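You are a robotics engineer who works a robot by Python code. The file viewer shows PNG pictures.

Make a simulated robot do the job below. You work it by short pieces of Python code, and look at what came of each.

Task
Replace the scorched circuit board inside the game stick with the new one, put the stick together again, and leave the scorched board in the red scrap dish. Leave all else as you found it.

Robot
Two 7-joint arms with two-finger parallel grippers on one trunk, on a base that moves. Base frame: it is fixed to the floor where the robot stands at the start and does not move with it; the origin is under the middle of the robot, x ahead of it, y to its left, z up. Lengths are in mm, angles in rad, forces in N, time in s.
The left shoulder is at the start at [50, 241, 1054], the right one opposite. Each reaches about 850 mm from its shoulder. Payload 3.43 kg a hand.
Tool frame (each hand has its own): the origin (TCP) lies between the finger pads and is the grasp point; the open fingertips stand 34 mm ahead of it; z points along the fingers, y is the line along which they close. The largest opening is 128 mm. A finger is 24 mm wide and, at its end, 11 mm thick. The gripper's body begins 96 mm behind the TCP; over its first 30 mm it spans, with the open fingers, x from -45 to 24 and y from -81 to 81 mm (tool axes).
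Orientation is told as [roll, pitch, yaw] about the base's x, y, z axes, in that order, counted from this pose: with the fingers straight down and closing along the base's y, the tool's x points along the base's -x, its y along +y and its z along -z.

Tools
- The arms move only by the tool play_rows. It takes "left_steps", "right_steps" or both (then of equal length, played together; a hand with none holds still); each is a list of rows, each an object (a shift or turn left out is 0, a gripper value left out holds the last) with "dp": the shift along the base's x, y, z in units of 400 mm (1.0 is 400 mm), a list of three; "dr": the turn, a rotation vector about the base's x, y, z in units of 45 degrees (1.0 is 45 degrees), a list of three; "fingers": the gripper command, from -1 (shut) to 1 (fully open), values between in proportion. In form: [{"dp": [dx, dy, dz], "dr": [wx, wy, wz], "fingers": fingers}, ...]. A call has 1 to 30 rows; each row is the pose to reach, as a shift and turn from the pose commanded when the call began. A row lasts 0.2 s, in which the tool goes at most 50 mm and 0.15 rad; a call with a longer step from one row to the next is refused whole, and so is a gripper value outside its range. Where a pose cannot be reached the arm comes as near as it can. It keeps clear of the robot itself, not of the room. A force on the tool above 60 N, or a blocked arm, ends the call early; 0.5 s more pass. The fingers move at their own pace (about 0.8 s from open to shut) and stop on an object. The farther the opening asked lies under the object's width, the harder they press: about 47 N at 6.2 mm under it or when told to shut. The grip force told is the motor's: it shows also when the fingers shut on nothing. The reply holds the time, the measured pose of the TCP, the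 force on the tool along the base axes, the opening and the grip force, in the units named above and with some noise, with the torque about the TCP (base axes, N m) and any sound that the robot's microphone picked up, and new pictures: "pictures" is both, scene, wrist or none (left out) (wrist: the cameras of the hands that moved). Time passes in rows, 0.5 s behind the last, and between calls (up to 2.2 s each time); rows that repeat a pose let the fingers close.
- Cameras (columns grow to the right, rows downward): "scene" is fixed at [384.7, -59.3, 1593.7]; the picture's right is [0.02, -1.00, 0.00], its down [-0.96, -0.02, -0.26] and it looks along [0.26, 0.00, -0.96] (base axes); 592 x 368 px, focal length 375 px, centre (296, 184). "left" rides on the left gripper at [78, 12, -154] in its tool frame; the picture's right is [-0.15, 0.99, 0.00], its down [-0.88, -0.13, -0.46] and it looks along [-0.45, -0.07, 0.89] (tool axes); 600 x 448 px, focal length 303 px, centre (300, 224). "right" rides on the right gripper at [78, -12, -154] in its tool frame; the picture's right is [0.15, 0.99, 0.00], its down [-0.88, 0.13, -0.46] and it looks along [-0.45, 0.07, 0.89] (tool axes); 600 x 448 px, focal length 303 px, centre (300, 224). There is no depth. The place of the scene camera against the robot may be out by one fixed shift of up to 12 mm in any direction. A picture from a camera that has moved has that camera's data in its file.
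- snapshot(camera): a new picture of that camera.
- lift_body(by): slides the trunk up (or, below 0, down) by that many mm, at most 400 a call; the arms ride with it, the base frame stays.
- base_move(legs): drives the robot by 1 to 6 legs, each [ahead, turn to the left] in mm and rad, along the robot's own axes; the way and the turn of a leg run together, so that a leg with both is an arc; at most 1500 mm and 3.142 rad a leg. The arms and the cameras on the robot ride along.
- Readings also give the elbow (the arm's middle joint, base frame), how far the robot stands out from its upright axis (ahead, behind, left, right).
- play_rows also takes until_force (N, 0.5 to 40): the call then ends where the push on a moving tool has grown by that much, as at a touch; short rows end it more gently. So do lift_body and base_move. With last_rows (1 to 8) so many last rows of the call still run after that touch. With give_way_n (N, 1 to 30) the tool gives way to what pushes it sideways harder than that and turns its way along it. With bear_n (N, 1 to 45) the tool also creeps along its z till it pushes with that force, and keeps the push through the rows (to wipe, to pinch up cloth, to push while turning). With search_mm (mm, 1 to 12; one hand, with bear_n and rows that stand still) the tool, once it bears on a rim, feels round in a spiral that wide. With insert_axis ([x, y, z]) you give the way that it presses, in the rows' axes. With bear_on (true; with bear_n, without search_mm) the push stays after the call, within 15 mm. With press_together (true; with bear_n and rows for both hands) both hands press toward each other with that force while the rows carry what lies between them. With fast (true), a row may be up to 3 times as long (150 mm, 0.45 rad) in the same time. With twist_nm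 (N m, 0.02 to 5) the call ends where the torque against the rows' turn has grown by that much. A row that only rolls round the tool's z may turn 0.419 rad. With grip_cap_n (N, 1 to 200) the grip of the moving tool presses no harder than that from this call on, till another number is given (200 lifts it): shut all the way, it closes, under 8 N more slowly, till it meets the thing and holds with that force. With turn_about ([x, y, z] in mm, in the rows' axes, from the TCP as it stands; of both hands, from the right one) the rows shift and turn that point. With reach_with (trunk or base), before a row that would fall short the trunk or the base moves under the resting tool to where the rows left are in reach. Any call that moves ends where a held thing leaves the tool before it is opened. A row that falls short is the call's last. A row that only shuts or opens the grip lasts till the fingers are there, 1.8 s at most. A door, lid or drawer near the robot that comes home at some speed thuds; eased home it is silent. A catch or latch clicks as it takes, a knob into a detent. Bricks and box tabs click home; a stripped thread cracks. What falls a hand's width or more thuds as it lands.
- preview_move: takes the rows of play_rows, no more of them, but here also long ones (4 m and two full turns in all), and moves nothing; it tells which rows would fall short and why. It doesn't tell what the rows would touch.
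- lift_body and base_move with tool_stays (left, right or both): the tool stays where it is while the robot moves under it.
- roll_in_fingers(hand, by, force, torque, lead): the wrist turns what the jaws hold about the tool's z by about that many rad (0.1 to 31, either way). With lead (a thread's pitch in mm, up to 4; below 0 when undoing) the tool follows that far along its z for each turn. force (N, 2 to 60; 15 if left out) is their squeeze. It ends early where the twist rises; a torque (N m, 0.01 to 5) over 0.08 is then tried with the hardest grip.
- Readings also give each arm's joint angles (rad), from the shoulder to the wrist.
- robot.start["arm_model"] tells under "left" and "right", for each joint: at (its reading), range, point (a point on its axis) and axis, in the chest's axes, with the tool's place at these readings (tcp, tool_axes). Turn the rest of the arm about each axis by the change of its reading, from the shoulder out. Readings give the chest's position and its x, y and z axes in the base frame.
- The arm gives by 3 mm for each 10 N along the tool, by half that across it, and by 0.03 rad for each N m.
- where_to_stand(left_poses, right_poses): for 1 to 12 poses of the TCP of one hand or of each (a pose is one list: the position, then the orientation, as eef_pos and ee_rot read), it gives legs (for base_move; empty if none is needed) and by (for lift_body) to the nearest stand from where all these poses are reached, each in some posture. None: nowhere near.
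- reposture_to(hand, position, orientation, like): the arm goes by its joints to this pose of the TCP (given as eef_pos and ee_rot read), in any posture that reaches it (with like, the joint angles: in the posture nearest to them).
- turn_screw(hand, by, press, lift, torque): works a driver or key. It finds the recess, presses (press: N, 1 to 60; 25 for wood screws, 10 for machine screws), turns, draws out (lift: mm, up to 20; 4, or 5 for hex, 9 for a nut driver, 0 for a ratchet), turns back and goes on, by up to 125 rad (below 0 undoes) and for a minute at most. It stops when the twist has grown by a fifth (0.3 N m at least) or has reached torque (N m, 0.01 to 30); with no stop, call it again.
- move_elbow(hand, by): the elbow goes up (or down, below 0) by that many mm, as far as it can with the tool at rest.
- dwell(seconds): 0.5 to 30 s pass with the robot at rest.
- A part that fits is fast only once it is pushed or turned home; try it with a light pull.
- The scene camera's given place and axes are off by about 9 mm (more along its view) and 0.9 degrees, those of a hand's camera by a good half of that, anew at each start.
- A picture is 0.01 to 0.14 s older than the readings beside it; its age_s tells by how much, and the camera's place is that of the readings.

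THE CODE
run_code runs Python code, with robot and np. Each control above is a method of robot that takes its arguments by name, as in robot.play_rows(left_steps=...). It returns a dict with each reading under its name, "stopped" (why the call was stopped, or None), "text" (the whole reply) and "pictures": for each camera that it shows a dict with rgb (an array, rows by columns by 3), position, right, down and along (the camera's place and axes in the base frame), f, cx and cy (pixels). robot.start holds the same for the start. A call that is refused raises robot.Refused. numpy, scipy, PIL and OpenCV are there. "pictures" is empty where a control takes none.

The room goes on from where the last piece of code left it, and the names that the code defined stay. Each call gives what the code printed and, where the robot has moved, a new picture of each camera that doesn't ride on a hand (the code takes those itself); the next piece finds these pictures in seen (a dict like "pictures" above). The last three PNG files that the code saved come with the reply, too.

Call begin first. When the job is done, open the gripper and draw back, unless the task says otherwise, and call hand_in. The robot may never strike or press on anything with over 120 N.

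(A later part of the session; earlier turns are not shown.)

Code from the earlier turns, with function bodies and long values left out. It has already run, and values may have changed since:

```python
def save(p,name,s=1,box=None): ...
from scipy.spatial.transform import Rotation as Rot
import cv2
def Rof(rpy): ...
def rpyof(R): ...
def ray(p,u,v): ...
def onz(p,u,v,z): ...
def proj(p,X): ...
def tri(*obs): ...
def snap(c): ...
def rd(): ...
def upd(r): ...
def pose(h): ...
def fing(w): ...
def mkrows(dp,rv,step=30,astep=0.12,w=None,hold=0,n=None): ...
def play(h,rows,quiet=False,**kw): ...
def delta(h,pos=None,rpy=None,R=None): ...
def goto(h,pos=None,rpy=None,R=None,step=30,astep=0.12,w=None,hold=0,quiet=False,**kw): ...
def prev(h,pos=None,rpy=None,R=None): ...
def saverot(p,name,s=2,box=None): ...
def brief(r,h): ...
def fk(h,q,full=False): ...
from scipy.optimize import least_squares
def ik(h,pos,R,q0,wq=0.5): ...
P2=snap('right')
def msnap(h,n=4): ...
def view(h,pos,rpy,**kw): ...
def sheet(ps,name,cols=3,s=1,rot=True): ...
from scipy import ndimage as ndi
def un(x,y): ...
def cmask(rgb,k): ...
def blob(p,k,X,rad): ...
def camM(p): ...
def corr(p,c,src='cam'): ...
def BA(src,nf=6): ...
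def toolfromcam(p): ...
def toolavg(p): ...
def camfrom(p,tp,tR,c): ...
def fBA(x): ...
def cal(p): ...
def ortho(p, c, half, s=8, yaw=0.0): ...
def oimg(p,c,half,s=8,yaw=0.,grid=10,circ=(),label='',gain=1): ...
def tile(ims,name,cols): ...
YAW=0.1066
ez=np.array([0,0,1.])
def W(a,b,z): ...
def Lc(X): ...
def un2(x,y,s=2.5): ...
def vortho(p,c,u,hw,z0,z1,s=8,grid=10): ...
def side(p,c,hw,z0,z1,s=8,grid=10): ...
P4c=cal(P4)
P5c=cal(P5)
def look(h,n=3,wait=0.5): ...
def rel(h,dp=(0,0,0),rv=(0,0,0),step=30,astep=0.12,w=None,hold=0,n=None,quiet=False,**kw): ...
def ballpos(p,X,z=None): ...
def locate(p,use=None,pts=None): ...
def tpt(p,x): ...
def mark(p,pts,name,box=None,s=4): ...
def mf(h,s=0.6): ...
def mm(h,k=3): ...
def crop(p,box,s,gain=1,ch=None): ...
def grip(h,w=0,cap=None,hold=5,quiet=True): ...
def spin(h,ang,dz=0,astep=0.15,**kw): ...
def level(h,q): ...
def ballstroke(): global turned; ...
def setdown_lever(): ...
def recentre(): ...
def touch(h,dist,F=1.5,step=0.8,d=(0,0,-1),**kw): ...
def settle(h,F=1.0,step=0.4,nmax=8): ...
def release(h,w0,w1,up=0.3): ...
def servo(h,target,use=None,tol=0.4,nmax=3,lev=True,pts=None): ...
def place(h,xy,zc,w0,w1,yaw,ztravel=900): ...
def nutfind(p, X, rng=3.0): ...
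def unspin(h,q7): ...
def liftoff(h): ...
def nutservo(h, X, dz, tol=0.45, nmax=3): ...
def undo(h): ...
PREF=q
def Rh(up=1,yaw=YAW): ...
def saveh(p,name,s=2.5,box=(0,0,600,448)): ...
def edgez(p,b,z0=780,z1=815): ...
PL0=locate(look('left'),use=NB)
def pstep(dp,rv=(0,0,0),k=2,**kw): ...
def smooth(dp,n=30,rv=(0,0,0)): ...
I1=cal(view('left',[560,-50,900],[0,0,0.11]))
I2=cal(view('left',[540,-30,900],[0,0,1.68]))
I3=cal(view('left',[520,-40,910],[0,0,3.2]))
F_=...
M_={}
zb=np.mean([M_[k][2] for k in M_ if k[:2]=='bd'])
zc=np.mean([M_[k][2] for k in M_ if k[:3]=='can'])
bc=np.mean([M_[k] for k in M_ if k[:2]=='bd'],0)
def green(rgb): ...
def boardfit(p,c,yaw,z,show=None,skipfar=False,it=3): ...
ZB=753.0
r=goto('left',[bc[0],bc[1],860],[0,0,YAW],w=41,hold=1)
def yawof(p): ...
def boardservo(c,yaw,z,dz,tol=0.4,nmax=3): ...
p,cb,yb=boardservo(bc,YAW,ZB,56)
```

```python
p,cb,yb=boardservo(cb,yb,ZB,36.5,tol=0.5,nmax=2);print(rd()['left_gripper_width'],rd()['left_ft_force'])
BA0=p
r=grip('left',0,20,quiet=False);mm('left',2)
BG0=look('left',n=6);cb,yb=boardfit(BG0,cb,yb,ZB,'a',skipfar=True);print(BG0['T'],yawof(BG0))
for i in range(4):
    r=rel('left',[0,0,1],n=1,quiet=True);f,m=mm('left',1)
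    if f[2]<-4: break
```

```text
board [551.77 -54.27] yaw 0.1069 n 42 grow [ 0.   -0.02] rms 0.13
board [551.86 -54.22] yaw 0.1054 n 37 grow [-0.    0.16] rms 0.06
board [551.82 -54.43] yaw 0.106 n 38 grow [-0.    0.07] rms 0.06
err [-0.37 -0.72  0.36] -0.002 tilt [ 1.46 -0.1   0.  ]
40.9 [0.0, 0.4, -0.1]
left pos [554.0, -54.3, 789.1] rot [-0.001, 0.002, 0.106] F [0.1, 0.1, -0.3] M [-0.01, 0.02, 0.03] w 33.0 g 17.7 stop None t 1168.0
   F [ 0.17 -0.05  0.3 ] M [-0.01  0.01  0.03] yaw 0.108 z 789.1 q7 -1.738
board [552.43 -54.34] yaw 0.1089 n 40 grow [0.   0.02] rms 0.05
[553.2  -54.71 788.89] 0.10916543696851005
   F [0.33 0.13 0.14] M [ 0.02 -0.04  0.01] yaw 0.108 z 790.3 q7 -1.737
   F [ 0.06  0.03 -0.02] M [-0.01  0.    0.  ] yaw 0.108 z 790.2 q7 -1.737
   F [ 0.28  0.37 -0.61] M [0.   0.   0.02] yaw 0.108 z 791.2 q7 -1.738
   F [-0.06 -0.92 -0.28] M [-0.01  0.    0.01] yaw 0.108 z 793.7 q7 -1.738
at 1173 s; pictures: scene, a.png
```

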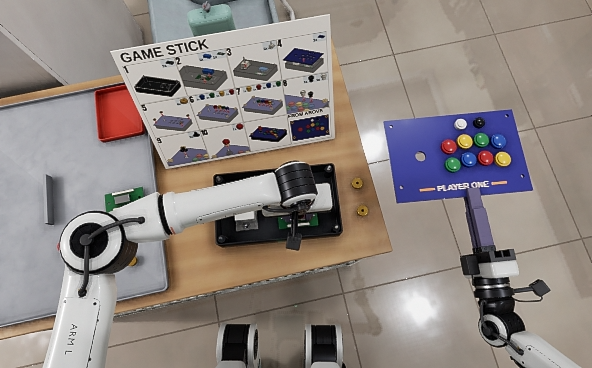

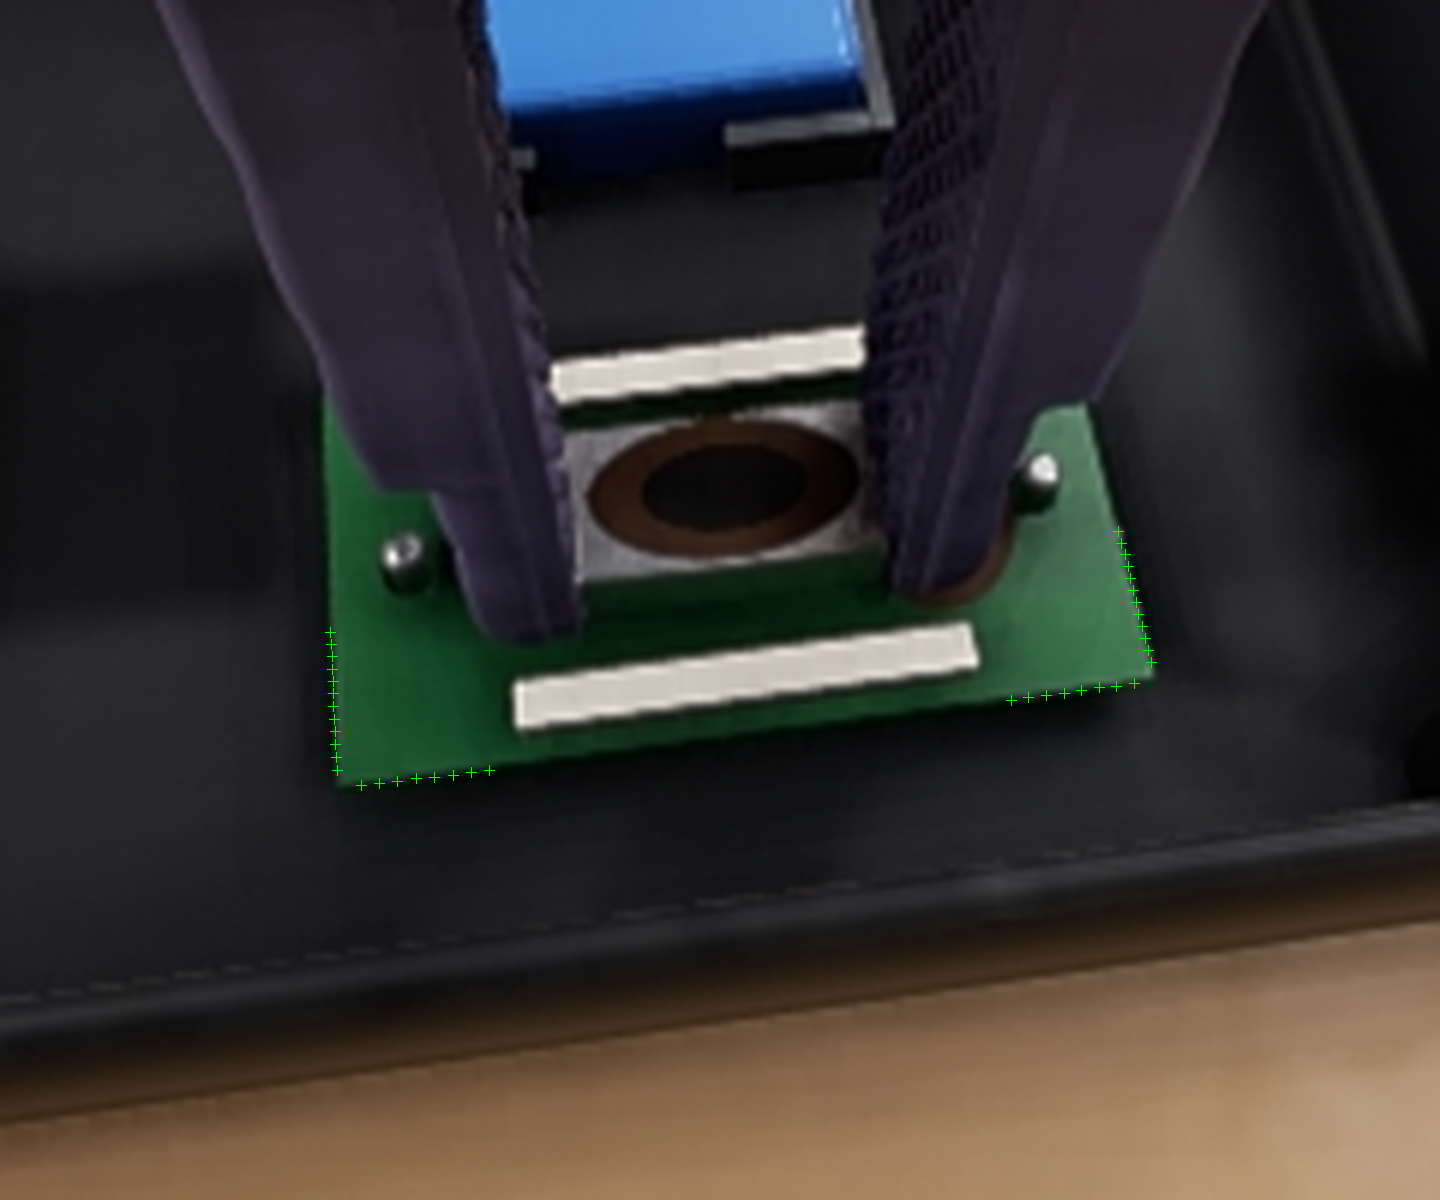

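```python
r=rel('left',[0,0,5],step=1,until_force=3)
BG1=look('left',n=6);print(BG1['T']);saverot(BG1,'a',6,(180,90,420,290))
r=rel('left',[0,0,20],step=4,until_force=3)
r=rel('left',[0,0,70],step=15)
r=goto('left',[610,-40,890],[0,0,YAW],hold=1)
I4=look('left',n=6);saverot(I4,'b',2.5)
r=goto('left',[560,-40,910],[0,0,YAW])
r=goto('left',[600,380,910],[0,-0.1,0.2],hold=1)
D1=look('left');saverot(D1,'c',2.5)
```

```text
left pos [552.6, -53.9, 799.1] rot [-0.001, 0.0, 0.108] F [0.0, -0.9, 0.1] M [-0.03, 0.01, 0.0] w 33.0 g 17.7 stop None t 1174.8
[552.35 -54.71 799.12]
left pos [552.8, -55.2, 819.2] rot [-0.001, 0.002, 0.108] F [0.9, -0.7, -0.5] M [-0.02, 0.03, 0.05] w 33.0 g 17.8 stop None t 1176.8
left pos [552.9, -55.1, 888.6] rot [-0.001, 0.0, 0.108] F [-0.4, 0.3, 0.2] M [-0.02, -0.01, 0.02] w 33.0 g 17.9 stop None t 1178.1
left pos [609.4, -38.5, 889.0] rot [0.0, -0.001, 0.106] F [0.1, 0.0, -0.7] M [-0.01, -0.02, 0.0] w 33.0 g 17.5 stop None t 1179.2
left pos [559.5, -39.9, 910.5] rot [0.0, -0.001, 0.108] F [-1.0, 0.0, -0.4] M [-0.03, 0.05, 0.01] w 33.0 g 18.0 stop None t 1180.5
left pos [600.1, 379.3, 909.6] rot [0.001, -0.097, 0.202] F [0.8, 0.1, -0.1] M [-0.03, 0.01, -0.01] w 33.0 g 17.8 stop None t 1183.9
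at 1184 s; pictures: scene, a.png, b.png, c.png
```

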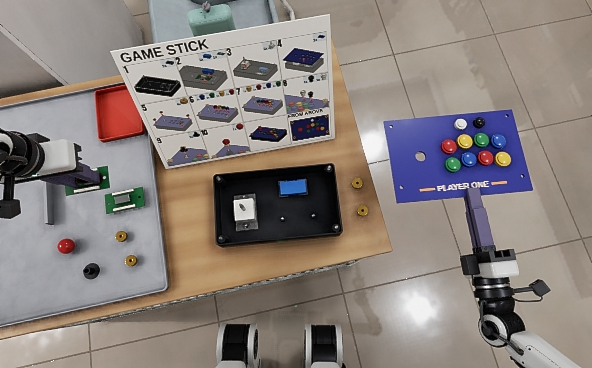

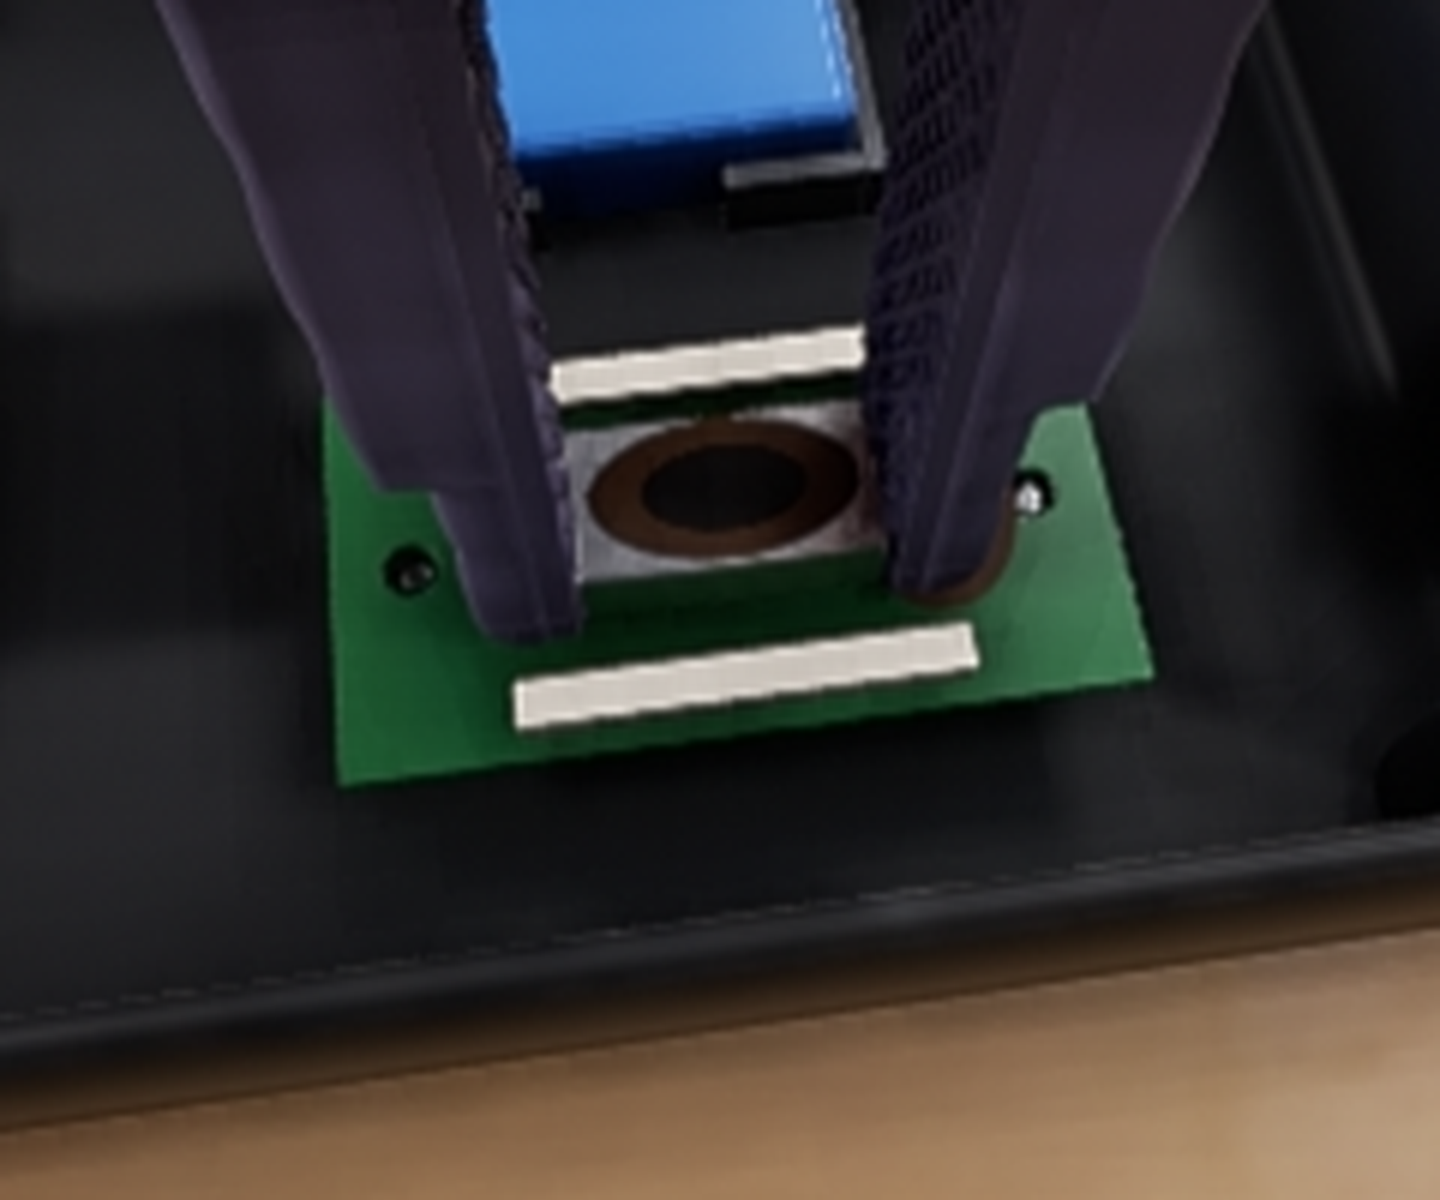

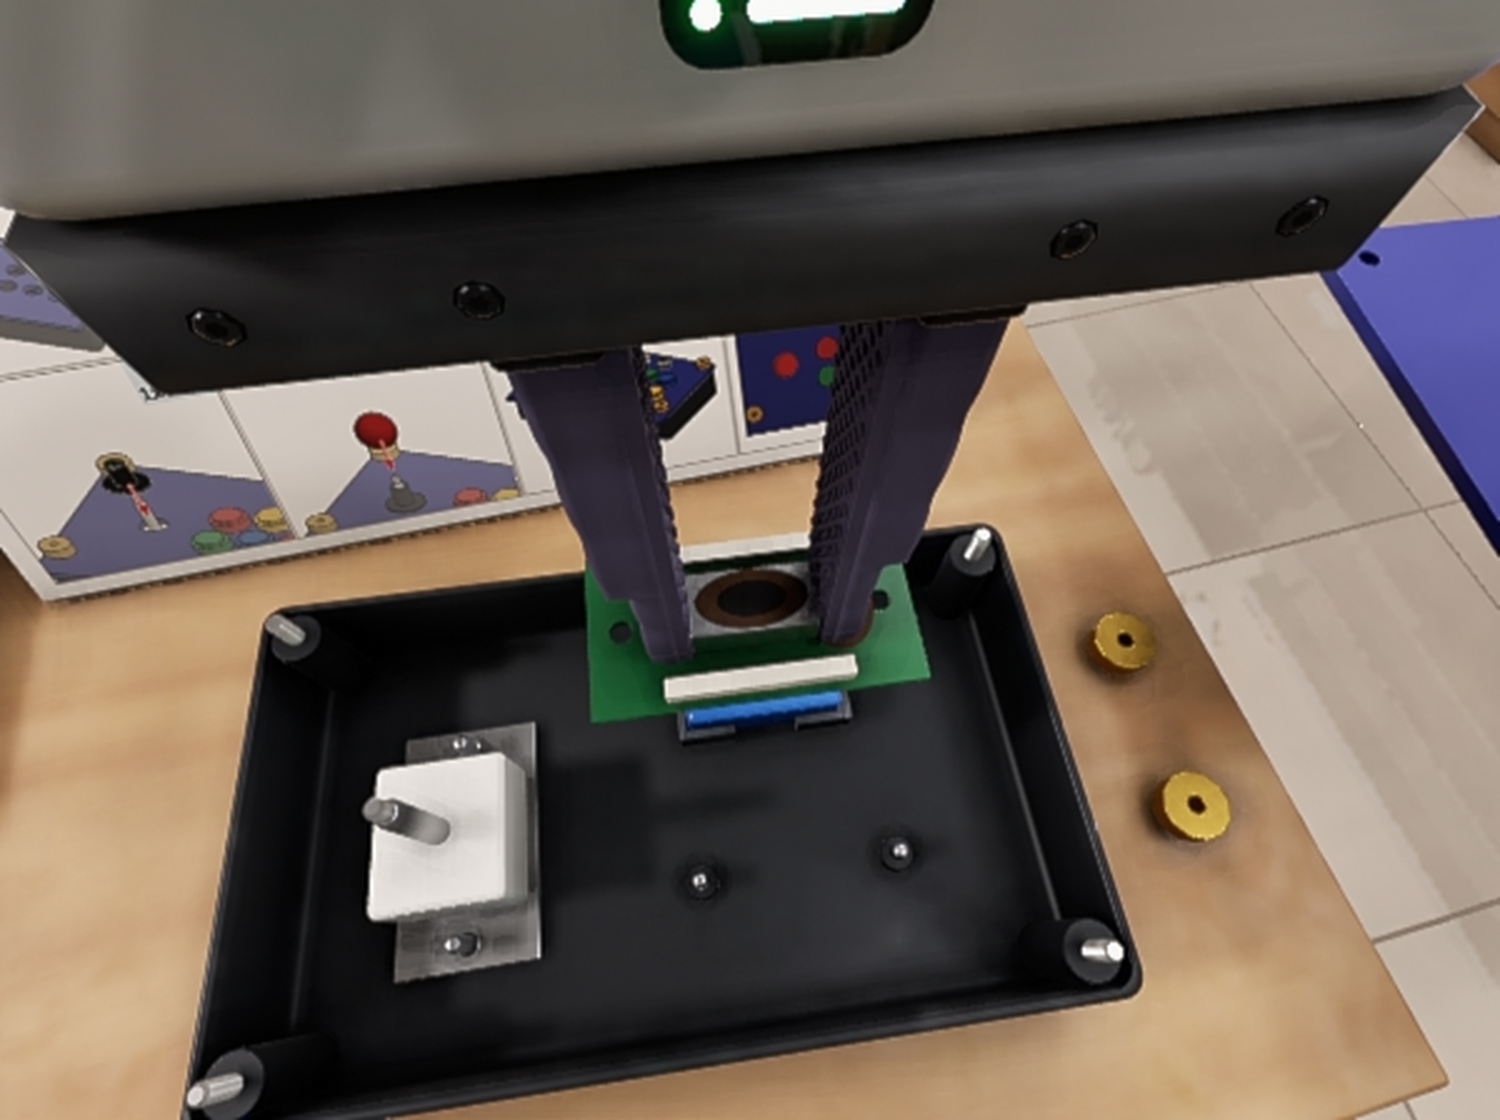

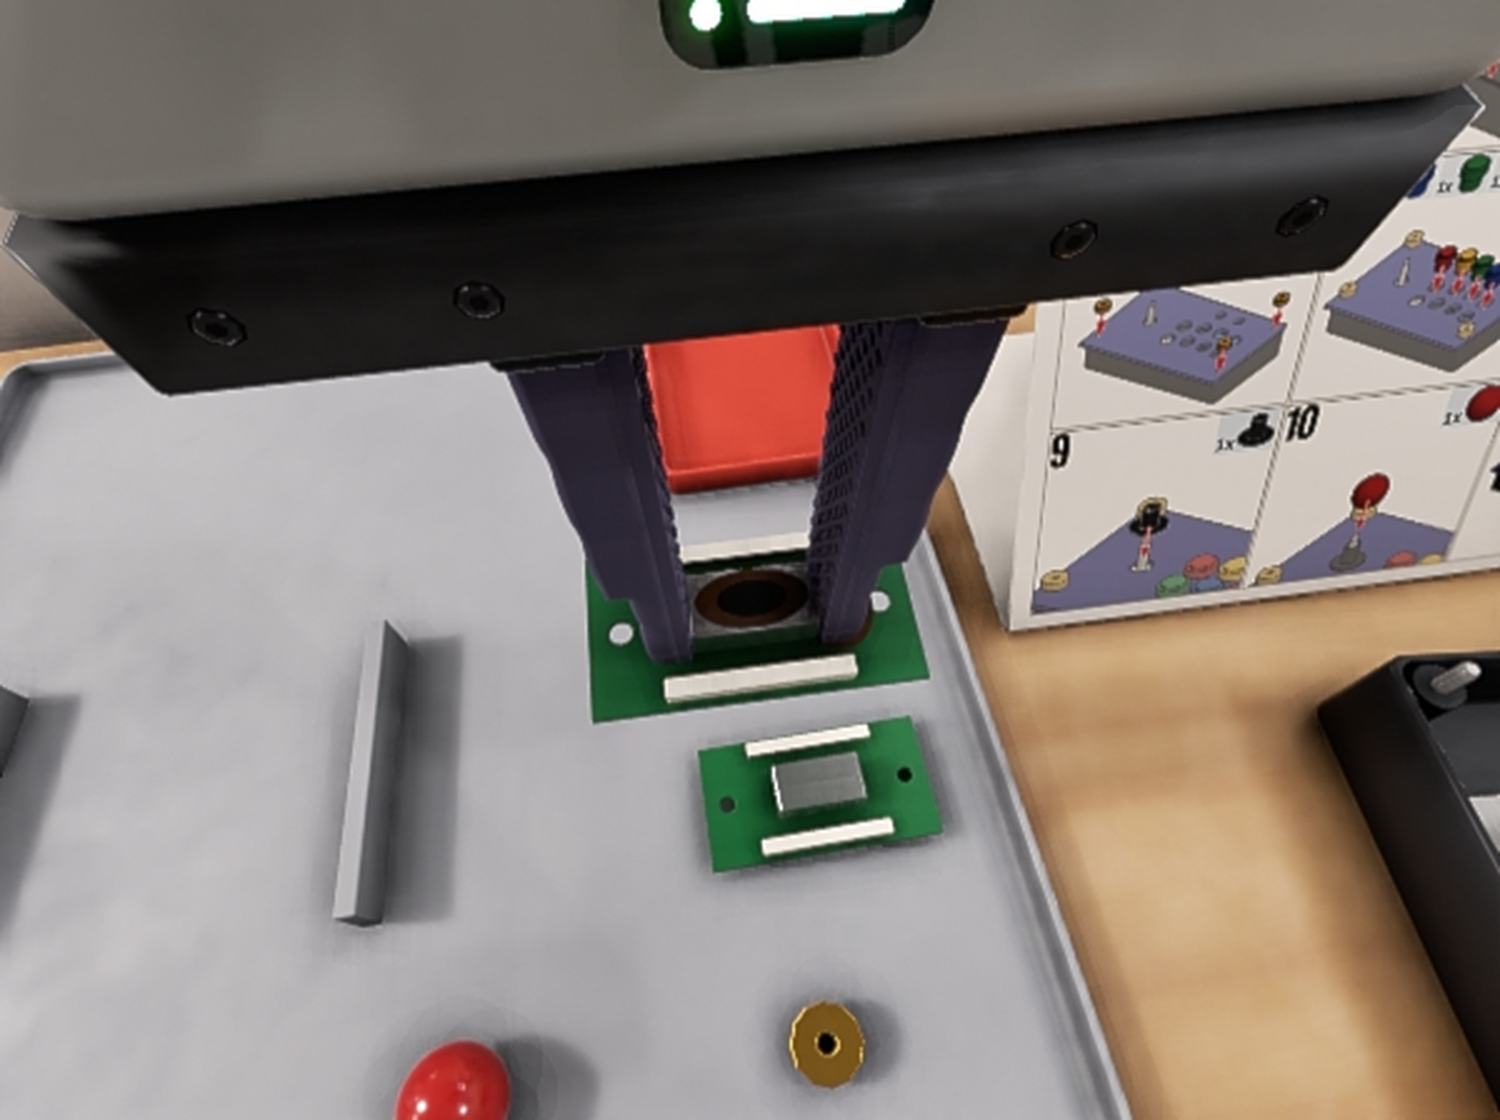

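```python
cBL=tri((D1,*un2(1011,632)),(P4c,*un2(993,657)),(P5c,*un2(1207,665)),(I4,*un2(50,601)),(I1,*un2(78,512)));print(cBL)
cBR=tri((I1,*un2(916,364)),(PREF,*un2(1017,482)),(PL0,*un2(884,366)));print(cBR)
d=cBL[0]-cBR[0];YT=np.arctan2(-d[0],d[1]);print('card yaw',YT,np.linalg.norm(d))
r=goto('left',[640,470,960],[0,-0.45,-0.15],hold=1)
D2=look('left');saverot(D2,'a',2.5)
r=goto('left',[640,330,1010],[0,-0.3,0.75],hold=1)
D3=look('left');saverot(D3,'b',2.5)
```

```text
(array([669.72, 267.32, 745.24]), array([1.21, 1.33, 2.05, 0.85, 1.45]))
(array([ 753.65, -145.7 ,  740.91]), array([0.8 , 0.65, 0.23]))
card yaw 0.2004755282436852 421.4825203245054
left pos [638.3, 461.8, 955.2] rot [-0.009, -0.429, -0.116] F [0.7, 0.1, 0.1] M [0.01, -0.03, 0.03] w 33.0 g 18.2 stop None t 1185.9
   >> left hand out of reach, approached as far as the arm can: row 5 (row 5: joint 7 at its end (1 is at the shoulder); short by 9.0 mm and 0.035 rad)
left pos [638.4, 331.2, 1011.3] rot [0.001, -0.299, 0.744] F [-0.2, -0.2, 0.2] M [-0.04, 0.03, 0.0] w 33.0 g 17.3 stop None t 1188.5
at 1189 s; pictures: scene, a.png, b.png
```

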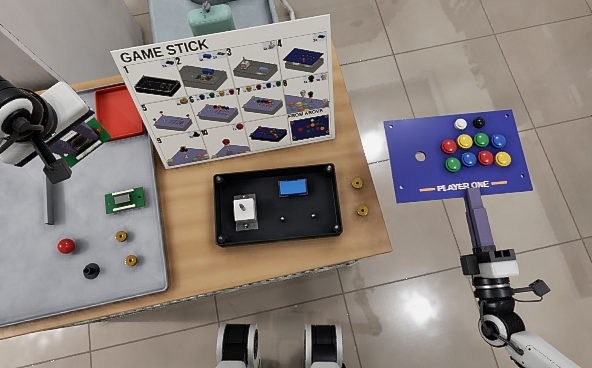

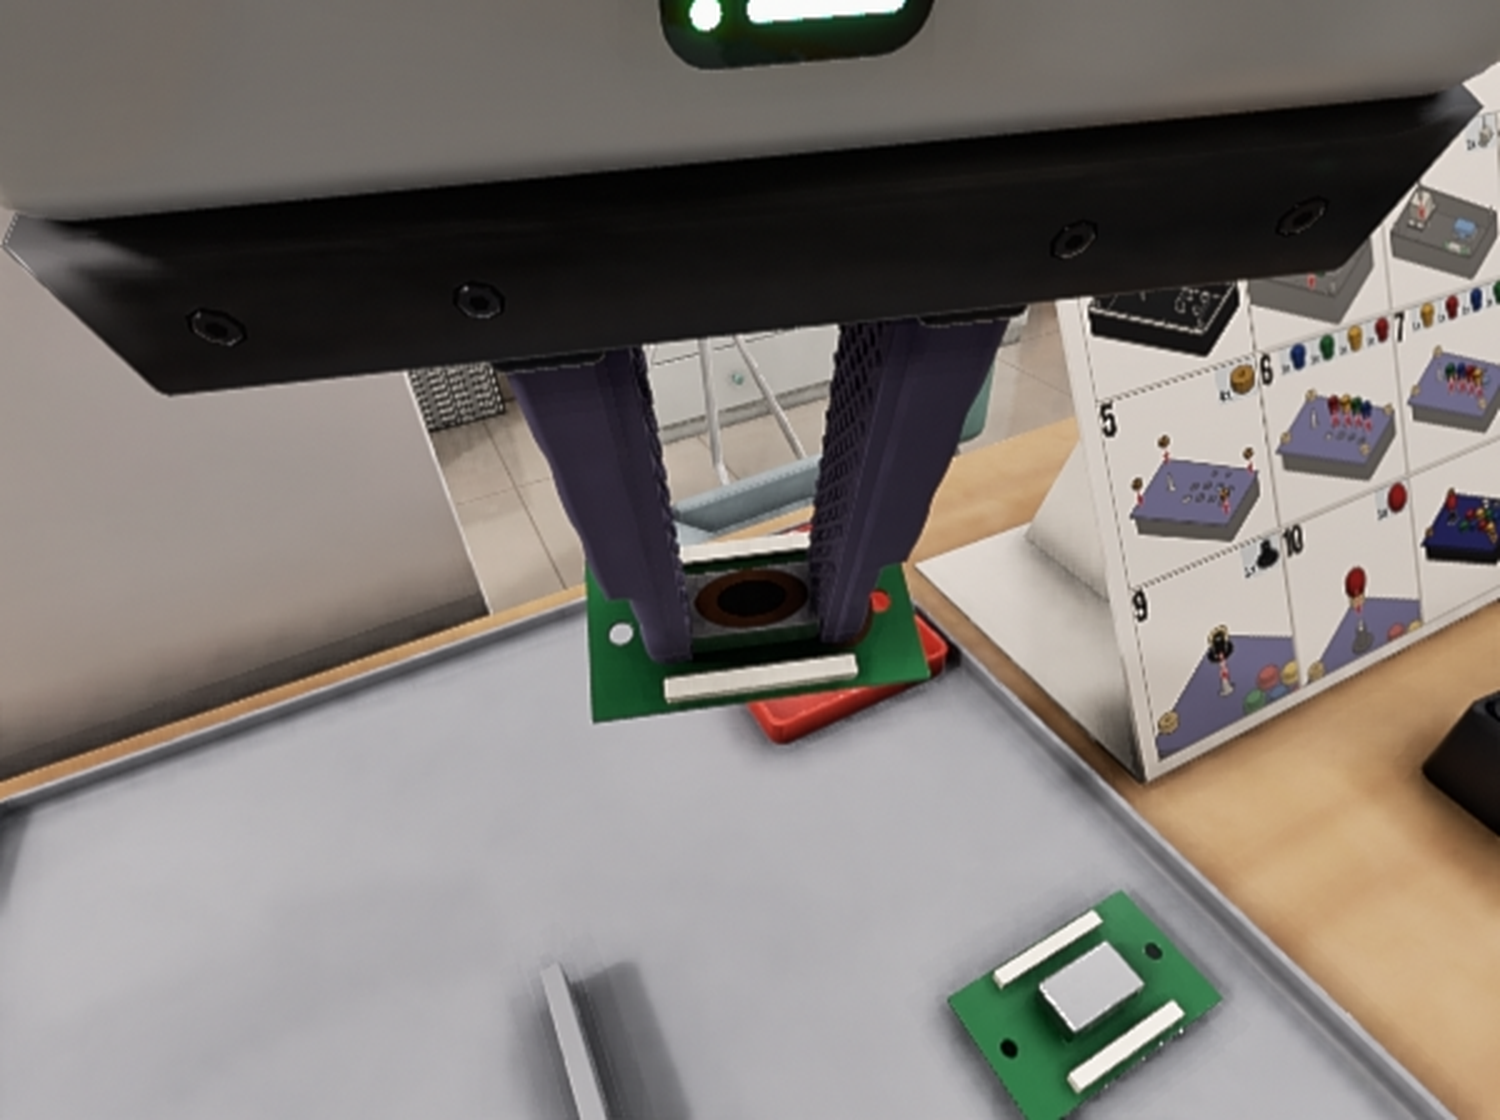

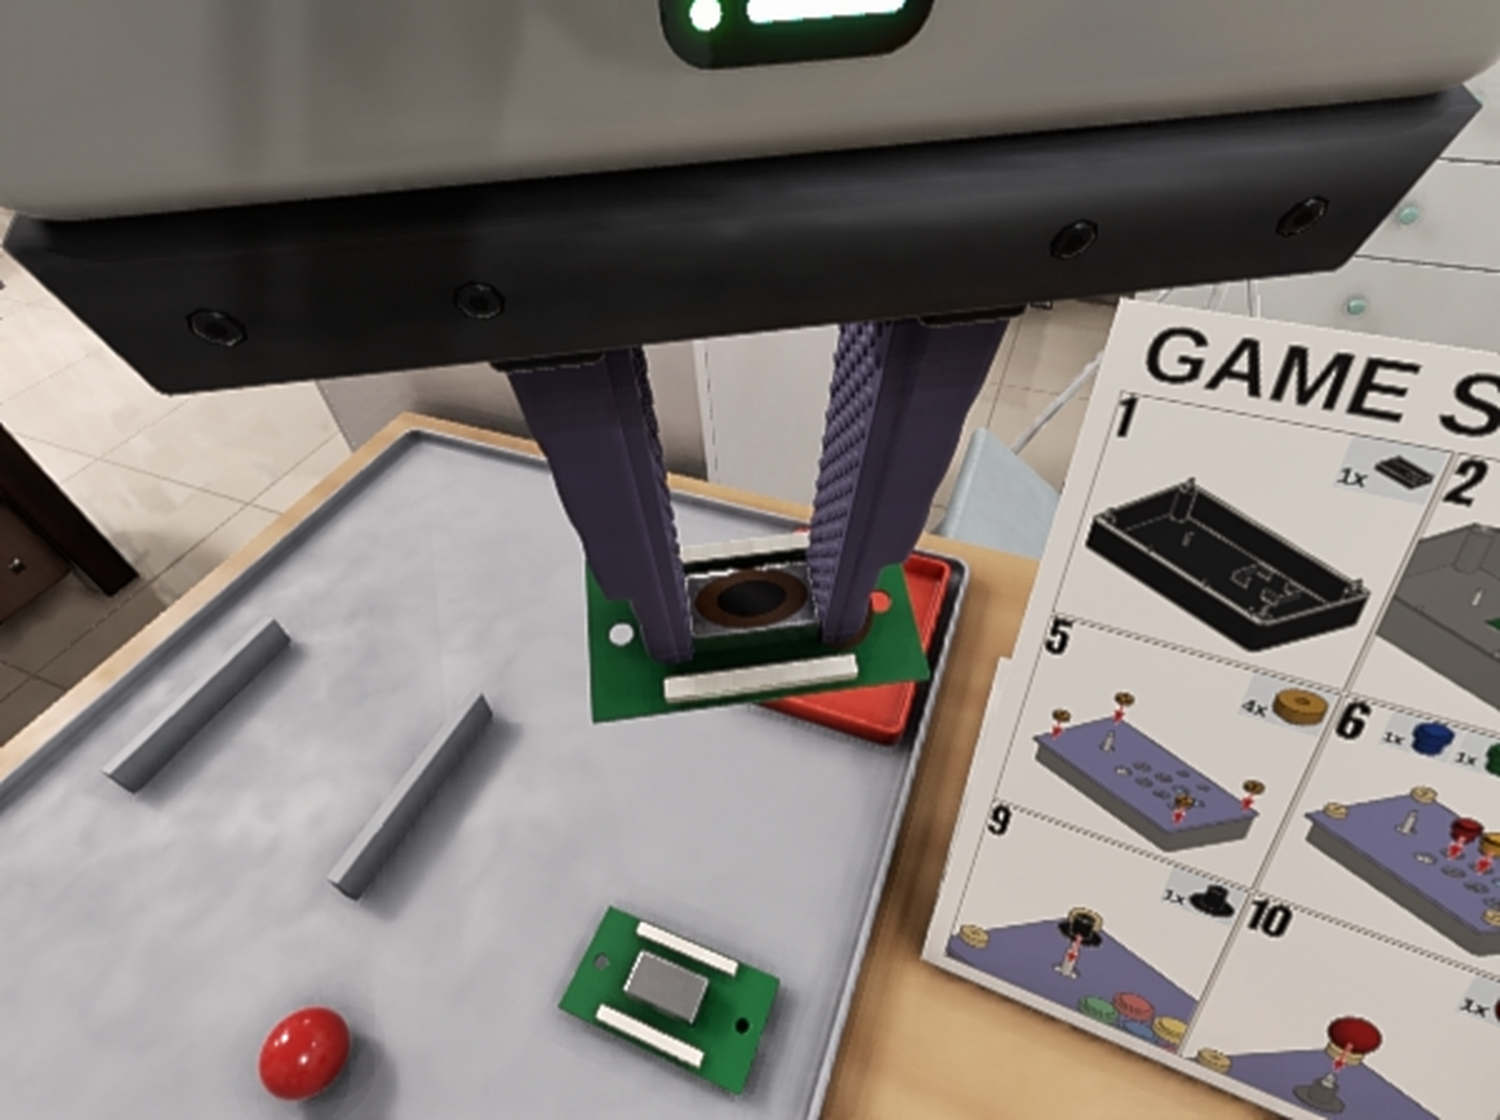

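```python
r=goto('left',[660,430,900],[0,0,0.2],hold=1);print(r['left_joint angles'])
r=goto('left',[660,430,800],[0,0,0.2],step=20,until_force=3)
r=touch('left',22,1.5,0.8);settle('left')
OT=look('left');print(OT['T'])
ZBT=OT['T'][2]-35.9
release('left',33,48)
r=rel('left',[0,0,40],step=10)
p=look('left');co,yo=boardfit(p,OT['T'],0.2,ZBT)
r=goto('left',[700,400,930],[0,-0.35,0.2],w=110,hold=2)
D4=look('left');saverot(D4,'a',2.5)
```

```text
left pos [661.0, 428.2, 900.2] rot [0.002, -0.005, 0.202] F [-0.5, 0.9, -0.1] M [-0.01, 0.02, 0.03] w 33.0 g 17.9 stop None t 1190.7
[1.716, 0.831, -1.559, 0.995, -1.559, 1.721, -2.773]
left pos [660.4, 431.8, 800.0] rot [0.0, 0.005, 0.206] F [0.2, 0.1, -0.7] M [-0.01, 0.02, 0.0] w 33.0 g 17.5 stop None t 1195.1
left pos [659.3, 430.6, 781.8] rot [0.0, 0.001, 0.204] F [0.4, 0.0, -0.6] M [-0.02, -0.05, -0.01] w 33.0 g 17.9 stop stopped in row 25 (left hand): the force on the tool changed by as much as was asked; the commanded pose now lies on the row's line, as far along as the tool got t 1200.6
   >> stopped in row 25 (left hand): the force on the tool changed by as much as was asked; the commanded pose now lies on the row's line, as far along as the tool got
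settle steps 2 F [-0.15, -0.6, 2.58] pos [659.2, 430.1, 783.0]
[658.94 430.3  782.39]
left pos [659.6, 430.7, 781.3] rot [0.001, 0.001, 0.204] F [-1.1, 0.4, 0.3] M [0.01, 0.05, 0.04] w 48.0 g 0.0 stop None t 1206.3
left pos [660.4, 430.5, 821.0] rot [0.001, 0.003, 0.204] F [0.0, -0.1, -0.2] M [0.02, 0.0, -0.01] w 48.0 g 0.0 stop None t 1208.1
board [658.08 430.89] yaw 0.2043 n 40 grow [-0.35 -0.57] rms 0.12
left pos [700.0, 401.5, 931.8] rot [-0.004, -0.343, 0.201] F [1.0, -0.2, -0.1] M [0.0, 0.01, -0.01] w 109.8 g 0.0 stop None t 1210.1
at 1211 s; pictures: scene, a.png
```

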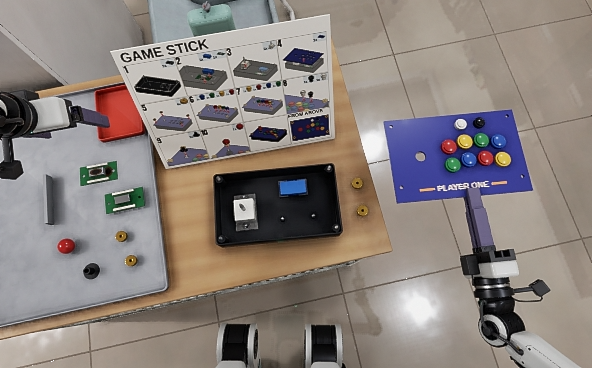

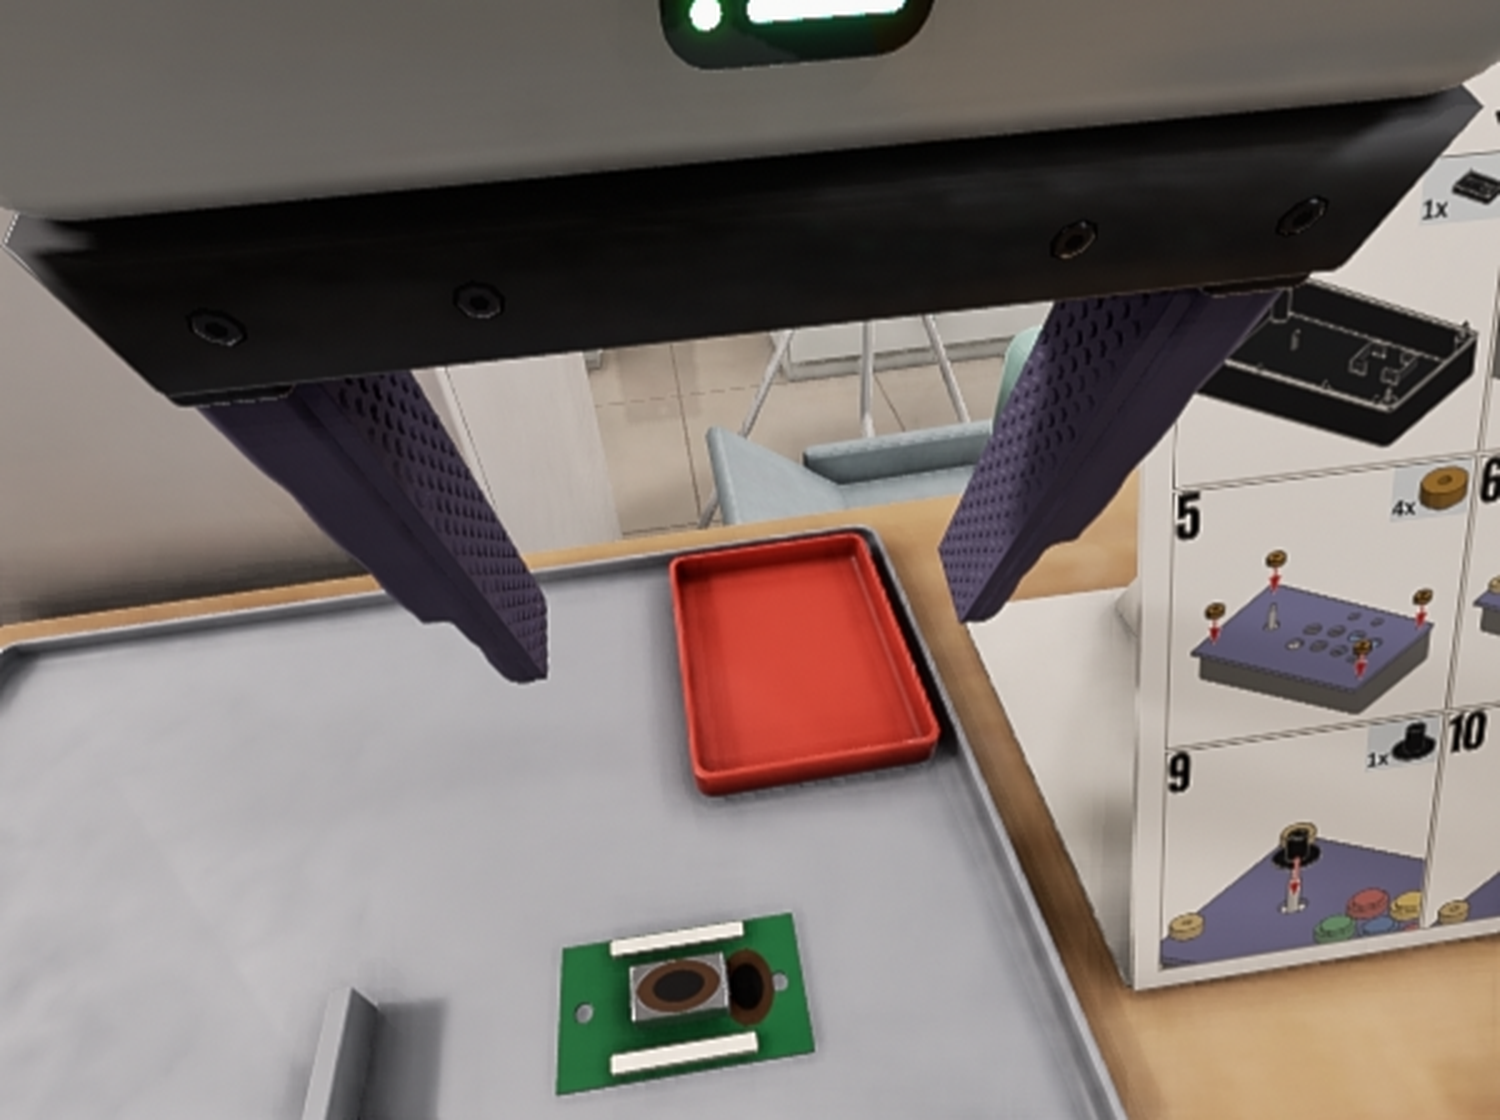

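```python
eu=np.array([np.cos(YT),np.sin(YT),0]);ev=np.array([-np.sin(YT),np.cos(YT),0])
def UV(X): return np.array([X@eu,X@ev,X[2]])
dk={'FL':tri((D4,*un2(698,777)),(P4c,*un2(744,572)),(D2,*un2(771,729))),'FR':tri((D4,*un2(937,735)),(P4c,*un2(883,541)),(D3,*un2(896,737))),'RR':tri((D4,*un2(862,535)),(P4c,*un2(830,424)),(D3,*un2(949,561))),'RL':tri((D4,*un2(672,561)),(P4c,*un2(701,446)),(P5c,*un2(902,433)))}
for k in dk: print(k,UV(dk[k][0]),dk[k][1])
dc=np.mean([dk[k][0] for k in dk],0);print(dc,UV(dc))
print('card BL',UV(cBL[0]),UV(tri((D4,*un2(1134,989)),(D3,*un2(921,958)),(D2,*un2(1148,781)))[0]),'card TL',tri((D3,*un2(1122,298)),(P2c:=cal(dict(P2,h='right')),470-(178/4.5),290-(60/4.5)))[0] if False else '')
# card's left edge in D3 and D4 against planes of constant v
for p,pts in ((D3,[(921,958),(1122,298)]),(D4,[(1134,989),(1140,470)])):
    o=p['position'];n=np.cross(ray(p,*un2(*pts[0]))[1],ray(p,*un2(*pts[1]))[1]);print(o,n/np.linalg.norm(n))
    p['edge']=(o,n/np.linalg.norm(n))
(o1,n1),(o2,n2)=D3['edge'],D4['edge']
for z in (745,850,950,1020): print(z,UV(np.linalg.solve(np.array([n1,n2,ez]),[n1@o1,n2@o2,z])))
oimg(D4,dc,(90,75),6,YT).save('a.png')
```

```text
FL [813.66 278.25 758.64] [1.26 2.33 1.28]
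FR [811.95 171.51 763.63] [1.3  1.57 2.86]
RR [940.22 174.4  772.31] [1.24 1.93 2.54]
RL [952.9  281.56 758.82] [1.44 1.63 0.22]
[816.97 397.07 763.35] [879.68 226.43 763.35]
card BL [709.54 128.6  745.24] [709.24 128.5  746.38] card TL 
[ 539.31  255.65 1139.7 ] [ 0.16 -0.99  0.02]
[ 569.61  386.93 1054.58] [-0.27 -0.92  0.27]
745 [708.99 128.42 745.  ]
850 [771.86 128.37 850.  ]
950 [831.73 128.32 950.  ]
1020 [ 873.64  128.28 1020.  ]
at 1211 s; pictures: a.png
```

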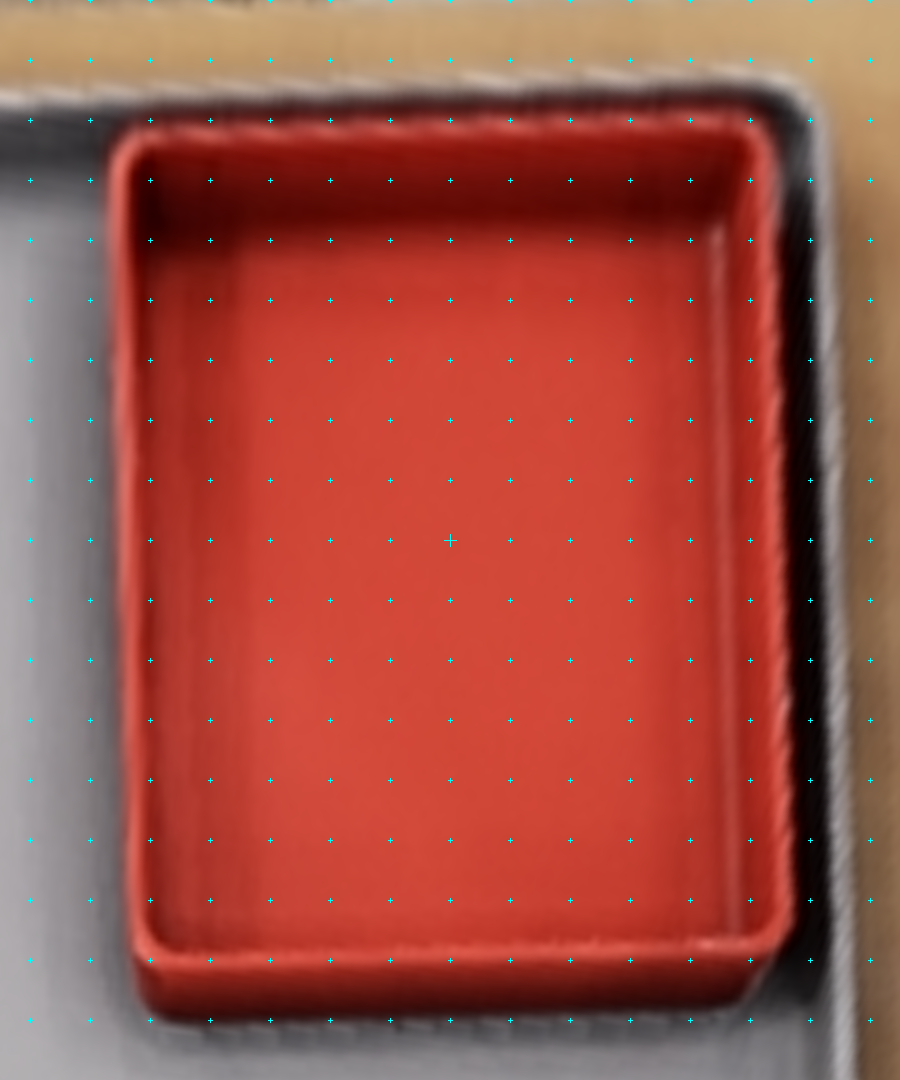

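```python
co,yo=boardfit(D4,co,yo,ZBT)
u0=np.array([np.cos(yo),np.sin(yo),0]);Rp=Rof([0,-0.5,yo]);zt=Rp[:,2]
tipt=co+3*u0+[0,0,7.8];Tg=tipt-34*zt
r=goto('left',Tg+[0,0,60],R=Rp,w=42,hold=2);print(r['left_joint angles'])
p=look('left');co,yo=boardfit(p,co,yo,ZBT);Tg=co+3*u0+[0,0,7.8]-34*zt
r=rel('left',Tg+[0,0,20]-p['T'],rv=Rot.from_matrix(Rp@p['TR'].T).as_rotvec(),step=10,until_force=3)
p=look('left');co,yo=boardfit(p,co,yo,ZBT);Tg=co+3*u0+[0,0,7.8]-34*zt;print(Tg-p['T'])
r=rel('left',Tg-p['T'],step=3,until_force=2)
p=look('left');print(Tg-p['T']);saverot(p,'a',5,(180,90,420,290))
```

```text
board [657.37 431.2 ] yaw 0.2043 n 64 grow [-0.43 -0.62] rms 0.05
left pos [643.2, 427.6, 842.9] rot [0.004, -0.509, 0.2] F [-0.3, 0.0, -0.1] M [0.01, 0.0, -0.01] w 81.6 g 0.1 stop None t 1212.3
[1.525, 1.253, -1.541, 1.752, -1.937, 1.18, -2.372]
board [657.13 431.33] yaw 0.2066 n 64 grow [-0.34 -0.63] rms 0.05
left pos [644.5, 429.0, 804.9] rot [0.005, -0.5, 0.198] F [0.4, 0.3, 0.1] M [0.0, -0.01, -0.02] w 41.9 g 0.1 stop None t 1214.9
board [637.55 423.08] yaw -0.2787 n 2 grow [0. 0.] rms 0.0
[-20.18  -7.86 -20.36]
left pos [624.5, 420.5, 782.7] rot [0.005, -0.5, 0.198] F [0.5, 0.5, 0.2] M [-0.02, 0.0, 0.0] w 41.9 g 0.0 stop None t 1217.9
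[ 0.56 -0.4   0.99]
at 1218 s; pictures: scene, a.png
```

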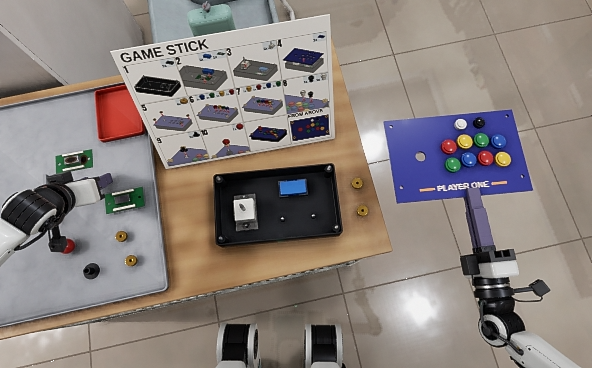

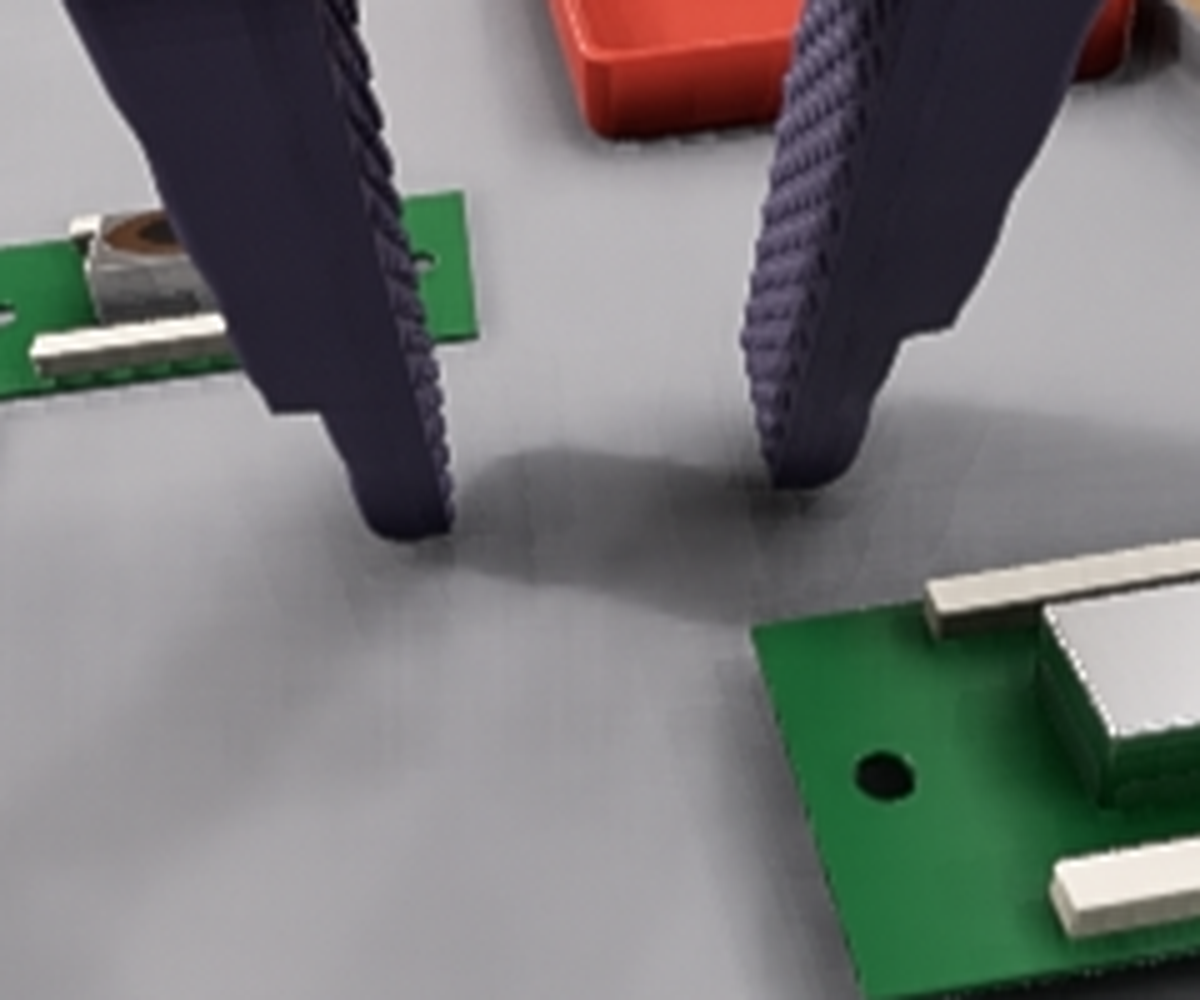

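```python
r=rel('left',[0,0,70],step=10,w=100)
_bf=boardfit
def bfit(p,c,yaw,z,maxd=4,**kw):
    import io,contextlib
    buf=io.StringIO()
    with contextlib.redirect_stdout(buf): c2,y2=_bf(p,c,yaw,z,**kw)
    s=buf.getvalue();print(s.strip());n=int(s.split(' n ')[1].split()[0])
    assert n>=24 and np.linalg.norm(c2[:2]-np.asarray(c)[:2])<maxd and abs(y2-yaw)<0.06,'bad board fit'
    return c2,y2
def boardblob(p,z,near):
    m=green(p['rgb'])>14;lab,n=ndi.label(ndi.binary_closing(m,iterations=2));best=None
    for i in range(1,n+1):
        ys,xs=np.nonzero(lab==i)
        if len(xs)<400: continue
        Q=np.array([onz(p,u+.5,v+.5,z)[:2] for u,v in zip(xs,ys)],np.float32)
        (cx,cy),(w,h),a=cv2.minAreaRect(Q);a=np.radians(a)
        if w>h: a+=np.pi/2;w,h=h,w
        a=(a+np.pi/2)%np.pi-np.pi/2;print('blob',round(cx,1),round(cy,1),round(w,1),round(h,1),round(a,3))
        d=np.hypot(cx-near[0],cy-near[1])
        if best is None or d<best[0]: best=(d,np.array([cx,cy,z]),a)
    return best[1:]
r=goto('left',[660,440,880],[0,-0.3,0.25],hold=2)
p=look('left');saverot(p,'a',2.5)
co,yo=boardblob(p,ZBT,(680,480));co,yo=bfit(p,co,yo,ZBT)
```

```text
left pos [623.8, 420.4, 854.8] rot [0.003, -0.5, 0.2] F [0.2, 0.2, -0.3] M [-0.02, -0.02, 0.02] w 100.2 g 0.1 stop None t 1220.1
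left pos [662.2, 439.5, 880.4] rot [-0.004, -0.297, 0.252] F [0.1, 0.1, -0.9] M [0.04, -0.03, 0.0] w 100.2 g 0.1 stop None t 1221.3
blob 597.4 353.3 41.5 94.2 0.224
blob 690.4 496.8 48.5 90.7 0.208
blob 1892.4 566.3 224.1 357.5 -0.093
board [690.48 496.86] yaw 0.208 n 64 grow [-0.28 -0.51] rms 0.06
at 1222 s; pictures: scene, a.png
```

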